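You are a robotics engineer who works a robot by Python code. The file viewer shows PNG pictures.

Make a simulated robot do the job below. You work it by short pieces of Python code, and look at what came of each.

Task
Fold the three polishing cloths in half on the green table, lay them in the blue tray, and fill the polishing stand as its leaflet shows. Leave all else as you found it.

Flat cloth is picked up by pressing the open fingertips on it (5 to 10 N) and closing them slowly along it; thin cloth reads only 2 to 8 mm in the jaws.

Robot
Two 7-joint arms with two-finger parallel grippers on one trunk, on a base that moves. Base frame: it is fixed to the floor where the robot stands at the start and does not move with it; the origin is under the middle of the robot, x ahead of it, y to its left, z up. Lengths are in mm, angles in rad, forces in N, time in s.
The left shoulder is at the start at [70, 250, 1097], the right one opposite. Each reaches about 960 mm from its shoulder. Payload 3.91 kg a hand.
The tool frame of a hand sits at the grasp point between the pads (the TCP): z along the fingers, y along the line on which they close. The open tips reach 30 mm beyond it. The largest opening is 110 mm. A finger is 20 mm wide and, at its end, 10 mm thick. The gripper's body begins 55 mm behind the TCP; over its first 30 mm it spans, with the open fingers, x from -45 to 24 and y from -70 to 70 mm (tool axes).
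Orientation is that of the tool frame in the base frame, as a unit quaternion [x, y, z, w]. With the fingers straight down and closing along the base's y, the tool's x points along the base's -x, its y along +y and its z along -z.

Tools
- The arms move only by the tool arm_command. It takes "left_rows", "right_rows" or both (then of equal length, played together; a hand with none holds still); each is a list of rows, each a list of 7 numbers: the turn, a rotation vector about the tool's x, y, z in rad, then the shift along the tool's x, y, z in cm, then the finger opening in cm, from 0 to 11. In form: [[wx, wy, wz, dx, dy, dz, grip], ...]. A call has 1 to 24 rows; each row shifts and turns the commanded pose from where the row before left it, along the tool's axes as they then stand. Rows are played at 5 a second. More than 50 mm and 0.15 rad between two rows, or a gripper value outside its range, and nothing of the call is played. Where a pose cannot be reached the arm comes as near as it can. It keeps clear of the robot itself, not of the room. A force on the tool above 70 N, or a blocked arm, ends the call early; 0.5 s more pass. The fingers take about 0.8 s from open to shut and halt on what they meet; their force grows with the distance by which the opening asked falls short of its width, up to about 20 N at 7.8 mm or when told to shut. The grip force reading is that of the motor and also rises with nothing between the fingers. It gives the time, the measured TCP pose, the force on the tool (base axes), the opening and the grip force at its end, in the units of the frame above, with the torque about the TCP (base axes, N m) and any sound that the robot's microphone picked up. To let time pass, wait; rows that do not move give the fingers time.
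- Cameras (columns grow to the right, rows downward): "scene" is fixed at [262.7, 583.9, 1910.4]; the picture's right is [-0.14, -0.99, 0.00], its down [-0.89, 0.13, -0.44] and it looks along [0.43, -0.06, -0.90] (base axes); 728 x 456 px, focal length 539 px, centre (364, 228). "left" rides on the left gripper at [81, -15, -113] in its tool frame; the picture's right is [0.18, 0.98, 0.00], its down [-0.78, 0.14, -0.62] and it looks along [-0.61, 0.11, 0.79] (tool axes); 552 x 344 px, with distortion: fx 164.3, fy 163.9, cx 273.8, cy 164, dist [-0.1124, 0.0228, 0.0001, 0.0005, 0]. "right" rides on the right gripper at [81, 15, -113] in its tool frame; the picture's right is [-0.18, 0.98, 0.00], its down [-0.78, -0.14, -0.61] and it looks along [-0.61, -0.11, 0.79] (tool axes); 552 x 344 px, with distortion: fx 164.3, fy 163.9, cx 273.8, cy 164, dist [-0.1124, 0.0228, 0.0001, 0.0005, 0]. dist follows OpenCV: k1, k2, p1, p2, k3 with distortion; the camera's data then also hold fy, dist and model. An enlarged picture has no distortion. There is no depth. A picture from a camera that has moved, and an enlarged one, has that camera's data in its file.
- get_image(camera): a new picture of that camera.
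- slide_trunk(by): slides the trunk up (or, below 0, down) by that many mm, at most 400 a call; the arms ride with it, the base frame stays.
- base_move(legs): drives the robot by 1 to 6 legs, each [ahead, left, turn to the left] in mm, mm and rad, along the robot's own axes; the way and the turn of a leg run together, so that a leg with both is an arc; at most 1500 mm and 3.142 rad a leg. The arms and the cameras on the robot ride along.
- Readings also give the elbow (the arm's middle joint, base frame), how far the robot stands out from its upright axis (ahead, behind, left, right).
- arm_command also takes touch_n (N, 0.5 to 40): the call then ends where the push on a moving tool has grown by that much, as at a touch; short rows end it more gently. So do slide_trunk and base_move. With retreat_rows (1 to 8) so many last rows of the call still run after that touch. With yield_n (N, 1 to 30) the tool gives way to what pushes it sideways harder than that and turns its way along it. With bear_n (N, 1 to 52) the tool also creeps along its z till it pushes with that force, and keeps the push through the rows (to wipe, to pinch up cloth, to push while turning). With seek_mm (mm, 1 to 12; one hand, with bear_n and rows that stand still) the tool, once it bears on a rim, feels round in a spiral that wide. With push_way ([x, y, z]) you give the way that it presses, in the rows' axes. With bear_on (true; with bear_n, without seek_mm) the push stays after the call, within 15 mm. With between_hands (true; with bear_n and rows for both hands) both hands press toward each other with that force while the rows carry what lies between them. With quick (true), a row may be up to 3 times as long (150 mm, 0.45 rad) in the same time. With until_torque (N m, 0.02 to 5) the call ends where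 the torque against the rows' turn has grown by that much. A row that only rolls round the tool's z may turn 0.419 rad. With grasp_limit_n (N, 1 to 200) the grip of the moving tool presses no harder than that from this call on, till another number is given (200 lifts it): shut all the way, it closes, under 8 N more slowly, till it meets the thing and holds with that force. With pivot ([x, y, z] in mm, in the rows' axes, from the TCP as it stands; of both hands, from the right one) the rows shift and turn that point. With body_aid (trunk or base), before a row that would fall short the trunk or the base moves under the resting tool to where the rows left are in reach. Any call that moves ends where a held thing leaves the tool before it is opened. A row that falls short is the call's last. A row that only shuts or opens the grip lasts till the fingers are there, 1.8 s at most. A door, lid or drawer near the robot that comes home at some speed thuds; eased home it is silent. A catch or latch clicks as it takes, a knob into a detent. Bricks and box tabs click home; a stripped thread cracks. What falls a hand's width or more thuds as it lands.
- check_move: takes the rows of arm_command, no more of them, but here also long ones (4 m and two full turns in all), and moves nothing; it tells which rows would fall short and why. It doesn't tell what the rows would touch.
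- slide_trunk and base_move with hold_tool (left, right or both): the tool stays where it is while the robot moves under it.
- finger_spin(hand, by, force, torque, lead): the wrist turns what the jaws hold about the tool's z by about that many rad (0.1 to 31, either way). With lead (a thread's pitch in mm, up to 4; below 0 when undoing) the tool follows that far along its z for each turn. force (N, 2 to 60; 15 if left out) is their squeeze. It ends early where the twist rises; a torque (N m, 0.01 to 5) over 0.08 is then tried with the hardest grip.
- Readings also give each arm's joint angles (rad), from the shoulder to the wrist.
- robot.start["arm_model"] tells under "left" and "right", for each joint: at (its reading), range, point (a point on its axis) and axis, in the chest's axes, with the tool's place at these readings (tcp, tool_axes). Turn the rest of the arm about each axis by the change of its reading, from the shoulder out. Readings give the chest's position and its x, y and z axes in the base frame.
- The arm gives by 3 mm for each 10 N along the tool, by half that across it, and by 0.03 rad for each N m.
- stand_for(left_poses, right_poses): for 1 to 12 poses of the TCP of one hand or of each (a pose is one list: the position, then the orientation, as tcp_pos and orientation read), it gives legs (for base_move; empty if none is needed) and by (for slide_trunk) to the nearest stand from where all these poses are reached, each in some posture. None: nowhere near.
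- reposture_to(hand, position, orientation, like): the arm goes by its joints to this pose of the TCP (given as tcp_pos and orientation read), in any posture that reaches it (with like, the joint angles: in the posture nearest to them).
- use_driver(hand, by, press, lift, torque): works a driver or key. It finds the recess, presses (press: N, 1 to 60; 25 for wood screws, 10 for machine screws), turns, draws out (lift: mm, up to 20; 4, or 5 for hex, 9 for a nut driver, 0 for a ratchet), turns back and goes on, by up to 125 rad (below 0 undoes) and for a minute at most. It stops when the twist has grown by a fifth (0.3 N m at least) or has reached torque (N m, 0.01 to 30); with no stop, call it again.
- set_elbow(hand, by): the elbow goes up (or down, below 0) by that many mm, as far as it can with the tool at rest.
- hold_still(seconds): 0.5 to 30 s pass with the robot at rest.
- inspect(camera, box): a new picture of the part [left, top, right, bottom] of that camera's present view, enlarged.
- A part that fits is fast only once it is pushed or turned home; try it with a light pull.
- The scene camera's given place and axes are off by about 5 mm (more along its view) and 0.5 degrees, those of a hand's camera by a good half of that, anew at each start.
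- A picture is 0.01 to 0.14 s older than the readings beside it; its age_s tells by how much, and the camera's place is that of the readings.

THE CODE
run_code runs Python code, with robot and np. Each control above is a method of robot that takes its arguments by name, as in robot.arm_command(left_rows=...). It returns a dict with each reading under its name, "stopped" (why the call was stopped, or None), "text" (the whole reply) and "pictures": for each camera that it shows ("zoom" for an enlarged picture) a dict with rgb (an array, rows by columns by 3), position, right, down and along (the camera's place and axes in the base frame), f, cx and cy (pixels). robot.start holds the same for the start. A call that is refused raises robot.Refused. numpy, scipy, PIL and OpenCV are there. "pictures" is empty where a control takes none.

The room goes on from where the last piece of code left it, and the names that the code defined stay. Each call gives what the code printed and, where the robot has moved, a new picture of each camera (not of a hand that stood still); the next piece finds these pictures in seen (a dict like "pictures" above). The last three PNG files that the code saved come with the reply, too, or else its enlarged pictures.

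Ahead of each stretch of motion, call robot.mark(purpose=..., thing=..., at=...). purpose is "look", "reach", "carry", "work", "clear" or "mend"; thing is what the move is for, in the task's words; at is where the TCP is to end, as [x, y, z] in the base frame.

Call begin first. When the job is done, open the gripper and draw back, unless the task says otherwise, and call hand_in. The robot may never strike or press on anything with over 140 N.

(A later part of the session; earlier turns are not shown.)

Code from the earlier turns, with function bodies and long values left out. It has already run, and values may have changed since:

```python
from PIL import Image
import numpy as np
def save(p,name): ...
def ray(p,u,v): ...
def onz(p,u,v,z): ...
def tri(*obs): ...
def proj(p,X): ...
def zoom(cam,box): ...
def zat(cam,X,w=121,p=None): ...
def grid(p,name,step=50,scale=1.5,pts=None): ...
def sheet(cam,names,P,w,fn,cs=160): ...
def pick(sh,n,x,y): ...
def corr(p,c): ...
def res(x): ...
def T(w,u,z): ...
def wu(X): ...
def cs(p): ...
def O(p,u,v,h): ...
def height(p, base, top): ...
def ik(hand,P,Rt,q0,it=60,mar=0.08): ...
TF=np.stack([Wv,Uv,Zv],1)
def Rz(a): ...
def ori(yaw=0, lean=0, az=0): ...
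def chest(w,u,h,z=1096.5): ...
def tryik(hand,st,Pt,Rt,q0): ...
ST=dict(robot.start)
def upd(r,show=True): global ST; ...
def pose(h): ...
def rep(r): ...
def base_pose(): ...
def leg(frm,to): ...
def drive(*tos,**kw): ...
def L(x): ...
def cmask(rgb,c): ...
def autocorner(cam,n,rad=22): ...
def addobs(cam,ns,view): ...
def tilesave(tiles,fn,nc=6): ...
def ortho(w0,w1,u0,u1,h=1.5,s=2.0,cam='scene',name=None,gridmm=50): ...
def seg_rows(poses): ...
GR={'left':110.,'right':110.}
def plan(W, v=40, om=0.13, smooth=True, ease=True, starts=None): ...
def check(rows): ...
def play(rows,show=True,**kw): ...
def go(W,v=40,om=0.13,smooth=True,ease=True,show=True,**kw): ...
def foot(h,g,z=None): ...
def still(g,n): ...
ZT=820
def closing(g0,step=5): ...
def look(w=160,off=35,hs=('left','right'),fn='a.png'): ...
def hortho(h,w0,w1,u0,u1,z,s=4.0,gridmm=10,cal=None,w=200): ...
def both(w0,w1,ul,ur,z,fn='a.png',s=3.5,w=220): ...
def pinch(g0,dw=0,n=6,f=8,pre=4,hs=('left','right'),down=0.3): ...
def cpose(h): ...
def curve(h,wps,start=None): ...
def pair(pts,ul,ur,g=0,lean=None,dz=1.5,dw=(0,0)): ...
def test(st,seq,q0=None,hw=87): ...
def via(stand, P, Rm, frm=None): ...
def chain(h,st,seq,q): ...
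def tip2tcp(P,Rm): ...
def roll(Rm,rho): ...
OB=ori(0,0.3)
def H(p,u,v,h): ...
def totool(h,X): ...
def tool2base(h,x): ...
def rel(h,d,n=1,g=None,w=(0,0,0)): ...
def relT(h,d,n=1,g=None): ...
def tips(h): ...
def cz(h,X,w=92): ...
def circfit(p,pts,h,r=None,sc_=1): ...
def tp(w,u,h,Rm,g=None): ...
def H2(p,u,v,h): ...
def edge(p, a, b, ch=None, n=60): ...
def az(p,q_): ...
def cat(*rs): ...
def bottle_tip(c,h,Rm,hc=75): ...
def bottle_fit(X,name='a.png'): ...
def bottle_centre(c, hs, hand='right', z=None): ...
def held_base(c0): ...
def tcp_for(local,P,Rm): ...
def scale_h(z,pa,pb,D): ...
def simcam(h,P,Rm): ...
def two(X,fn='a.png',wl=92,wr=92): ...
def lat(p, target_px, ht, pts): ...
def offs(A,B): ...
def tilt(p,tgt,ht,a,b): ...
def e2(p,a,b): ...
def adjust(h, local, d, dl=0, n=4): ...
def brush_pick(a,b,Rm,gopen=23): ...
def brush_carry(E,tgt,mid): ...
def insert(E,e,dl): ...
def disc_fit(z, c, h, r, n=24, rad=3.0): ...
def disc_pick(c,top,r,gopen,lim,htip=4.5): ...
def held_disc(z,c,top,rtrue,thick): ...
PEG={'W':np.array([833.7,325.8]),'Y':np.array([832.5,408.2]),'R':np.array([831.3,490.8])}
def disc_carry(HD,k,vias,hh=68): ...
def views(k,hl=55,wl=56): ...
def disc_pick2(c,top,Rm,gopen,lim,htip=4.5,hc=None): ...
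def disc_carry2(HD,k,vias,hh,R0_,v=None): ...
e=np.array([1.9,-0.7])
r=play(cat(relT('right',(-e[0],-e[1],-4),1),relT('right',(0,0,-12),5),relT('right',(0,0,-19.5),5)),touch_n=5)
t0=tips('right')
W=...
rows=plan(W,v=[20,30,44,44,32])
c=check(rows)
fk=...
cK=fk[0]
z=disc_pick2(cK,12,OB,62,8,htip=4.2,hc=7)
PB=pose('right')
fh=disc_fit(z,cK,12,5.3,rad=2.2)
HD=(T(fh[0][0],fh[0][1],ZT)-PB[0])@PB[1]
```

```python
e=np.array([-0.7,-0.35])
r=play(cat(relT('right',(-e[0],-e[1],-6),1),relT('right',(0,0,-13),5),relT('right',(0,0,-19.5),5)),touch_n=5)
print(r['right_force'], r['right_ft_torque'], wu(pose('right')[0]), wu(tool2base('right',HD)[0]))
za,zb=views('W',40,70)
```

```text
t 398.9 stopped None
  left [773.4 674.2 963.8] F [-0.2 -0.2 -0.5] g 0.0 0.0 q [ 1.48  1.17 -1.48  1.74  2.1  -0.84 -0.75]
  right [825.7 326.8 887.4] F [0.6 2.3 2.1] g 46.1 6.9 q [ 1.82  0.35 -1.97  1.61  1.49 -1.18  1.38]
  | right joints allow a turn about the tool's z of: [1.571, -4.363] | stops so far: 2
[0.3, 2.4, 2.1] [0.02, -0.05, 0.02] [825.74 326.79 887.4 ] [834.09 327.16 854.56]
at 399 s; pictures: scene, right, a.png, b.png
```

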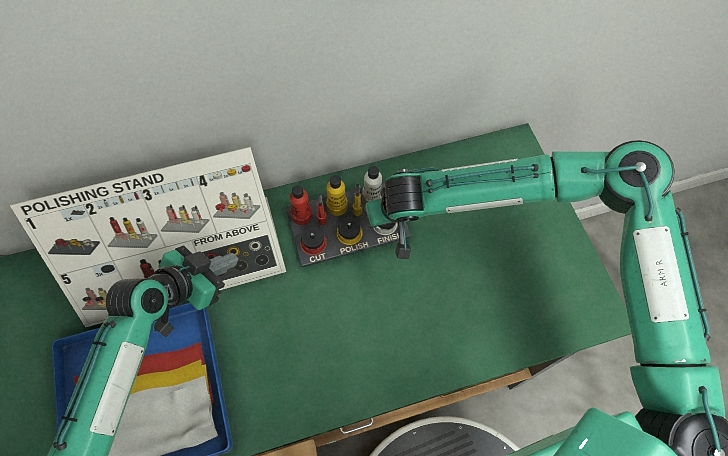

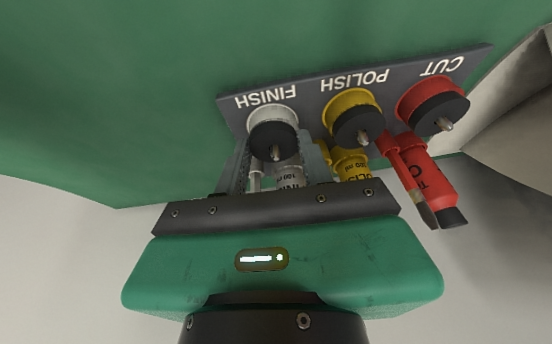

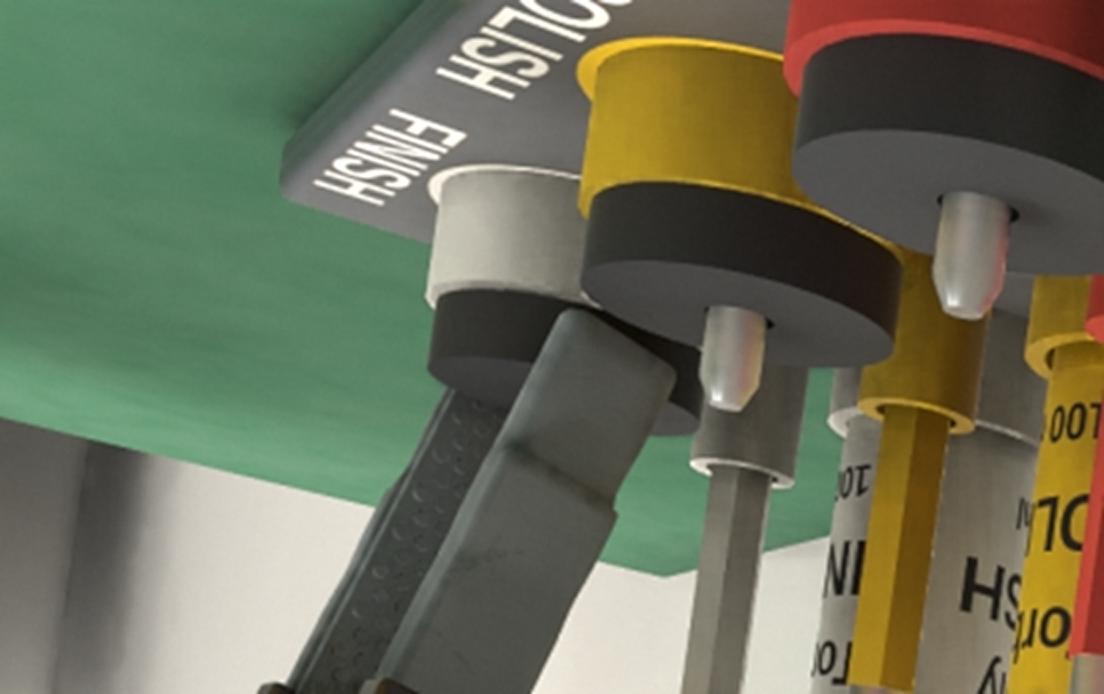

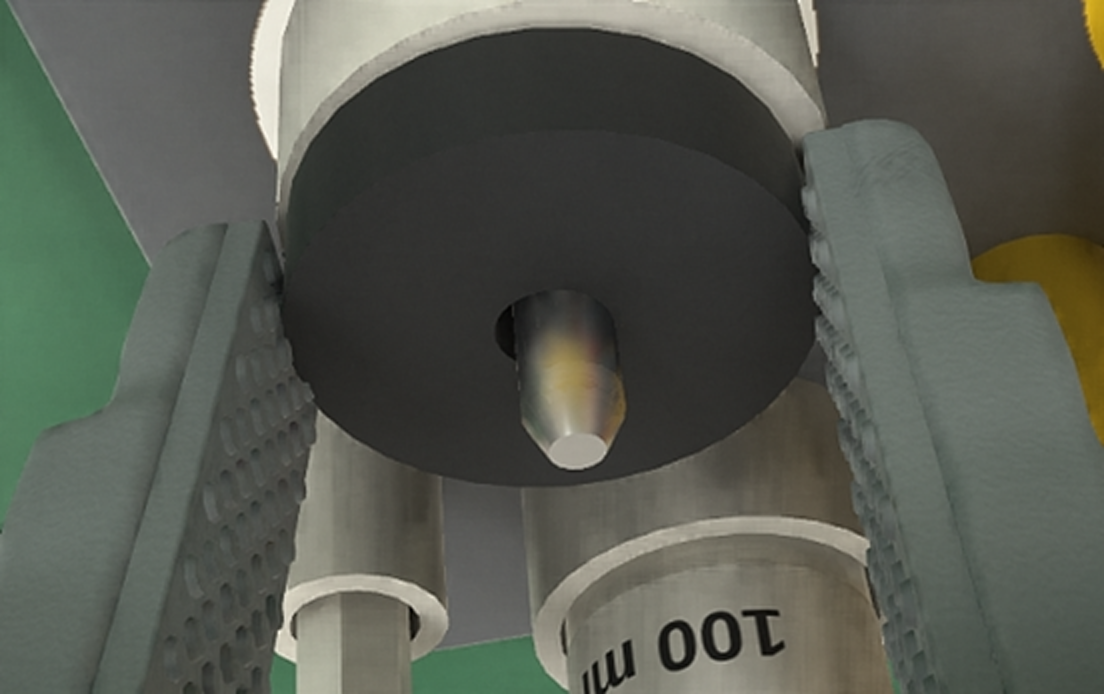

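```python
pl,Rl=pose('left'); print(wu(pl),tips('left')); print(np.round(TF.T@Rl,2)); print(ST['left_elbow'],wu(np.array(ST['left_elbow'])))
s=robot.get_image(camera='scene')['pictures']['scene']
for px in [(52,340),(208,304),(233,452)]: print(H(s,*px,30))
```

```text
[773.35 674.2  963.8 ] [785.95 654.37 945.14]
[[-0.34  0.84  0.42]
 [ 0.52  0.54 -0.66]
 [-0.78 -0.   -0.62]]
[210.9, 987.8, 1080.0] [ 350.47  947.31 1080.  ]
[ 772.4  1060.53  850.  ]
[759.5  751.27 850.  ]
[468.   752.26 850.  ]
at 399 s; pictures: none, as the robot has not moved
```

```python
t0=tips('right')
WL=[(T(762,672,ZT+156),Rl,10),(T(735,660,ZT+178),Rl,30),(T(560,560,ZT+260),Rl,80)]
WR=[tp(t0[0]-4,t0[1],62,OB,62),tp(806,318,88,OB,66),tp(600,130,210,OB,80)]
GR['right']=62
rows=plan({'left':WL,'right':WR},v=[20,30,42]); c=check(rows)
if 'every row' in c['text']:
    robot.mark(purpose='clear',thing='polishing stand',at=L(WR[-1][0]))
    play({'right_rows':still(62,1)},show=False)
    play(rows)
    z1=zat('scene',T(865,400,ZT+50),150); grid(z1,'a.png',step=0,scale=1.5)
    z2=zat('scene',T(620,900,ZT+10),300); grid(z2,'b.png',step=0,scale=1.5)
    z3=zat('scene',T(880,800,ZT+100),300); grid(z3,'c.png',step=0,scale=1.5)
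```

```text
check: every row is in reach
t 403.9 stopped None
  left [ 474.3  633.9 1079.3] F [-0.2 -0.4 -0.7] g 80.0 0.1 q [ 1.6   1.82 -1.17  2.51  2.26 -0.99 -0.42]
  right [ 591.9  131.3 1058.1] F [-0.1  0.2  0.2] g 79.4 0.1 q [ 2.3   1.   -1.84  2.41  1.79 -1.5   1.45]
  | left joints allow a turn about the tool's z of: [2.618, -4.014] | right joints allow a turn about the tool's z of: [1.571, -4.363] | stops so far: 2
at 404 s; pictures: scene, right, left, a.png, b.png, c.png
```

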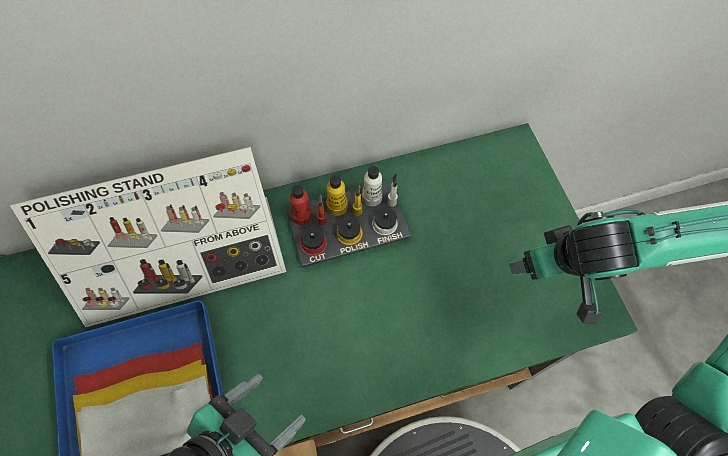

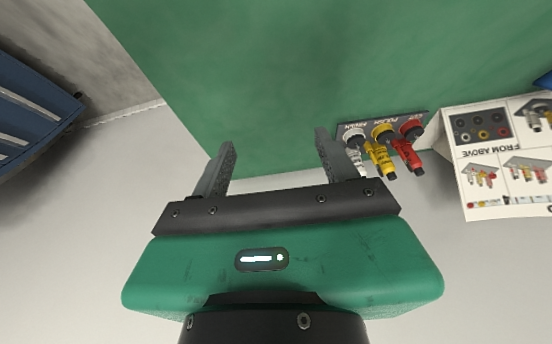

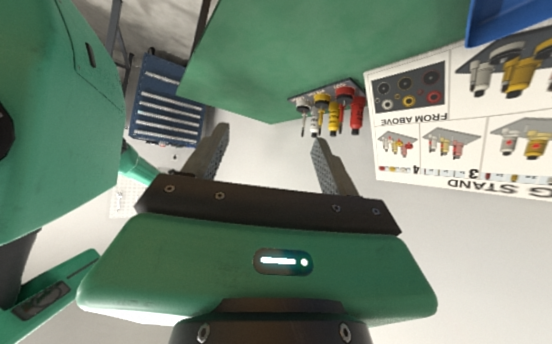

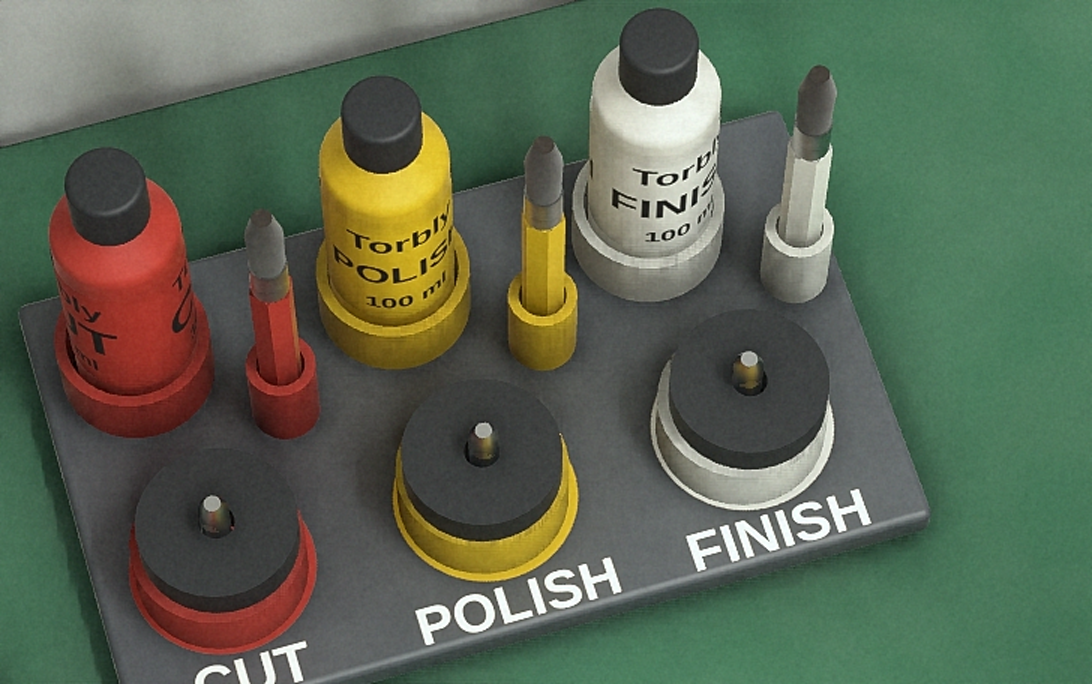

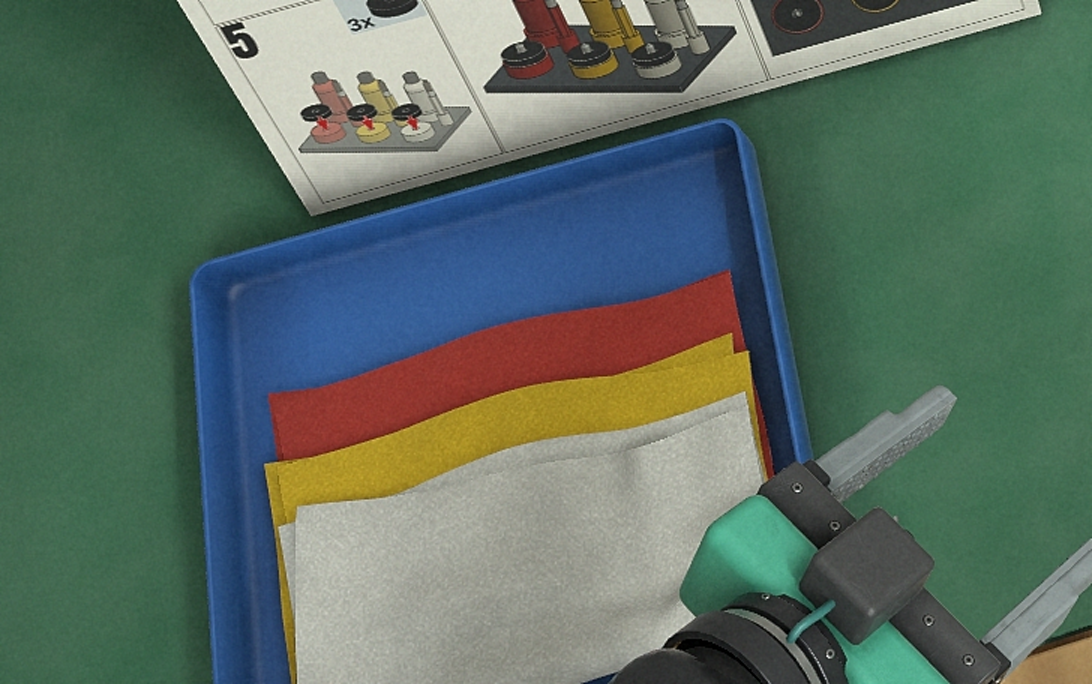

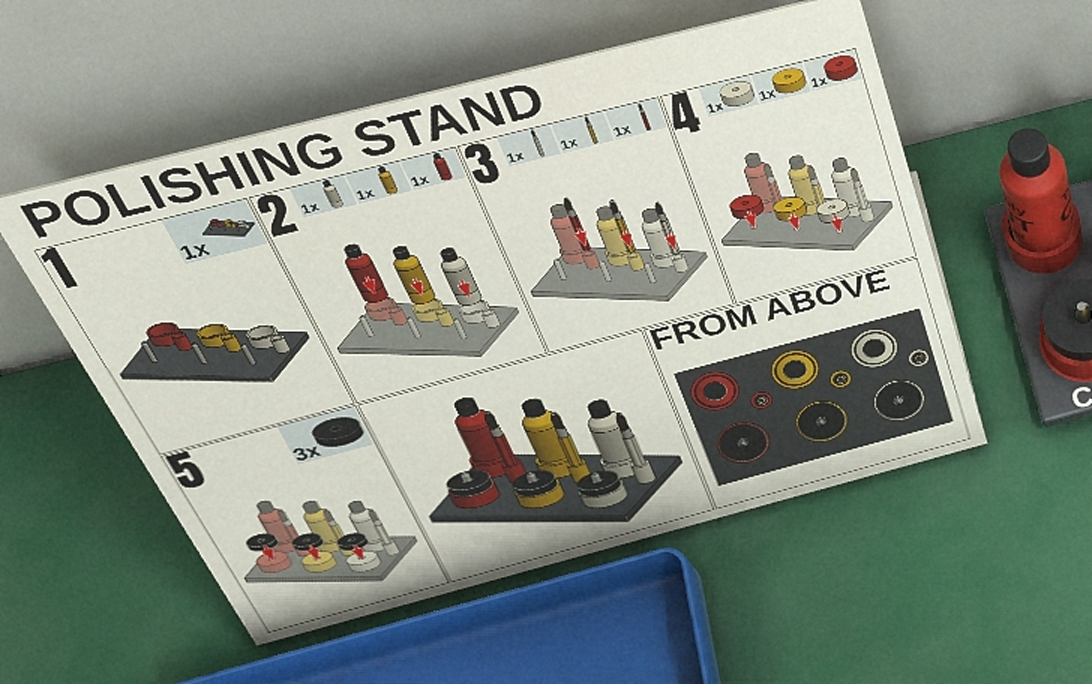

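```python
s0=robot.start['pictures']['scene']['rgb']; s1=robot.get_image(camera='scene')['pictures']['scene']['rgb']
Image.fromarray(np.vstack([s0,s1,((s0.astype(int)+s1)//2).astype(np.uint8)])).save('a.png')
z=zat('left',T(865,400,ZT+60),110); grid(z,'b.png',step=0,scale=2)
```

```text
at 404 s; pictures: a.png, b.png
```

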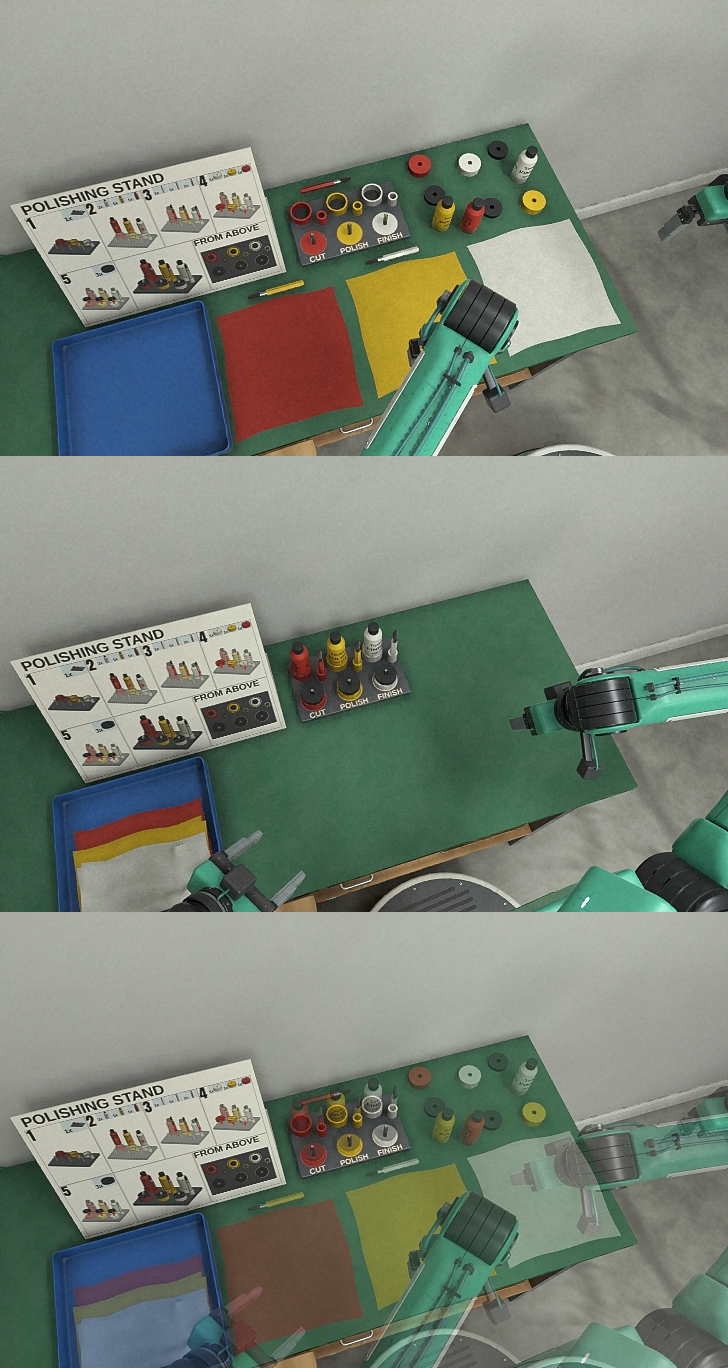

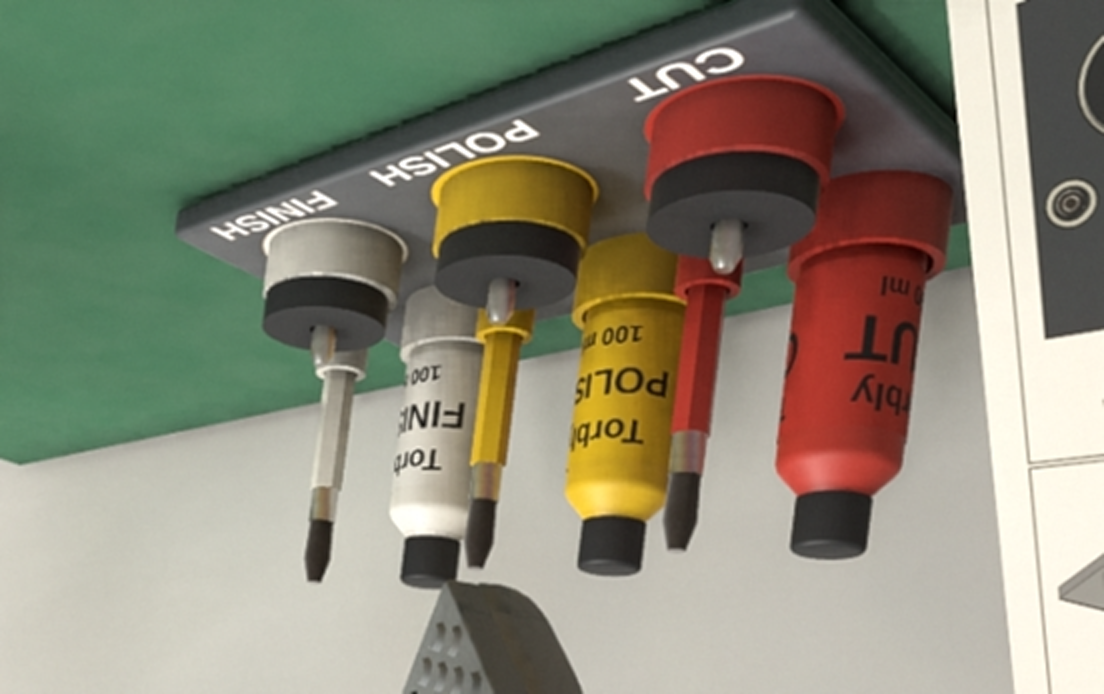

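Request:
hand_in()

```text
Handed in.
```

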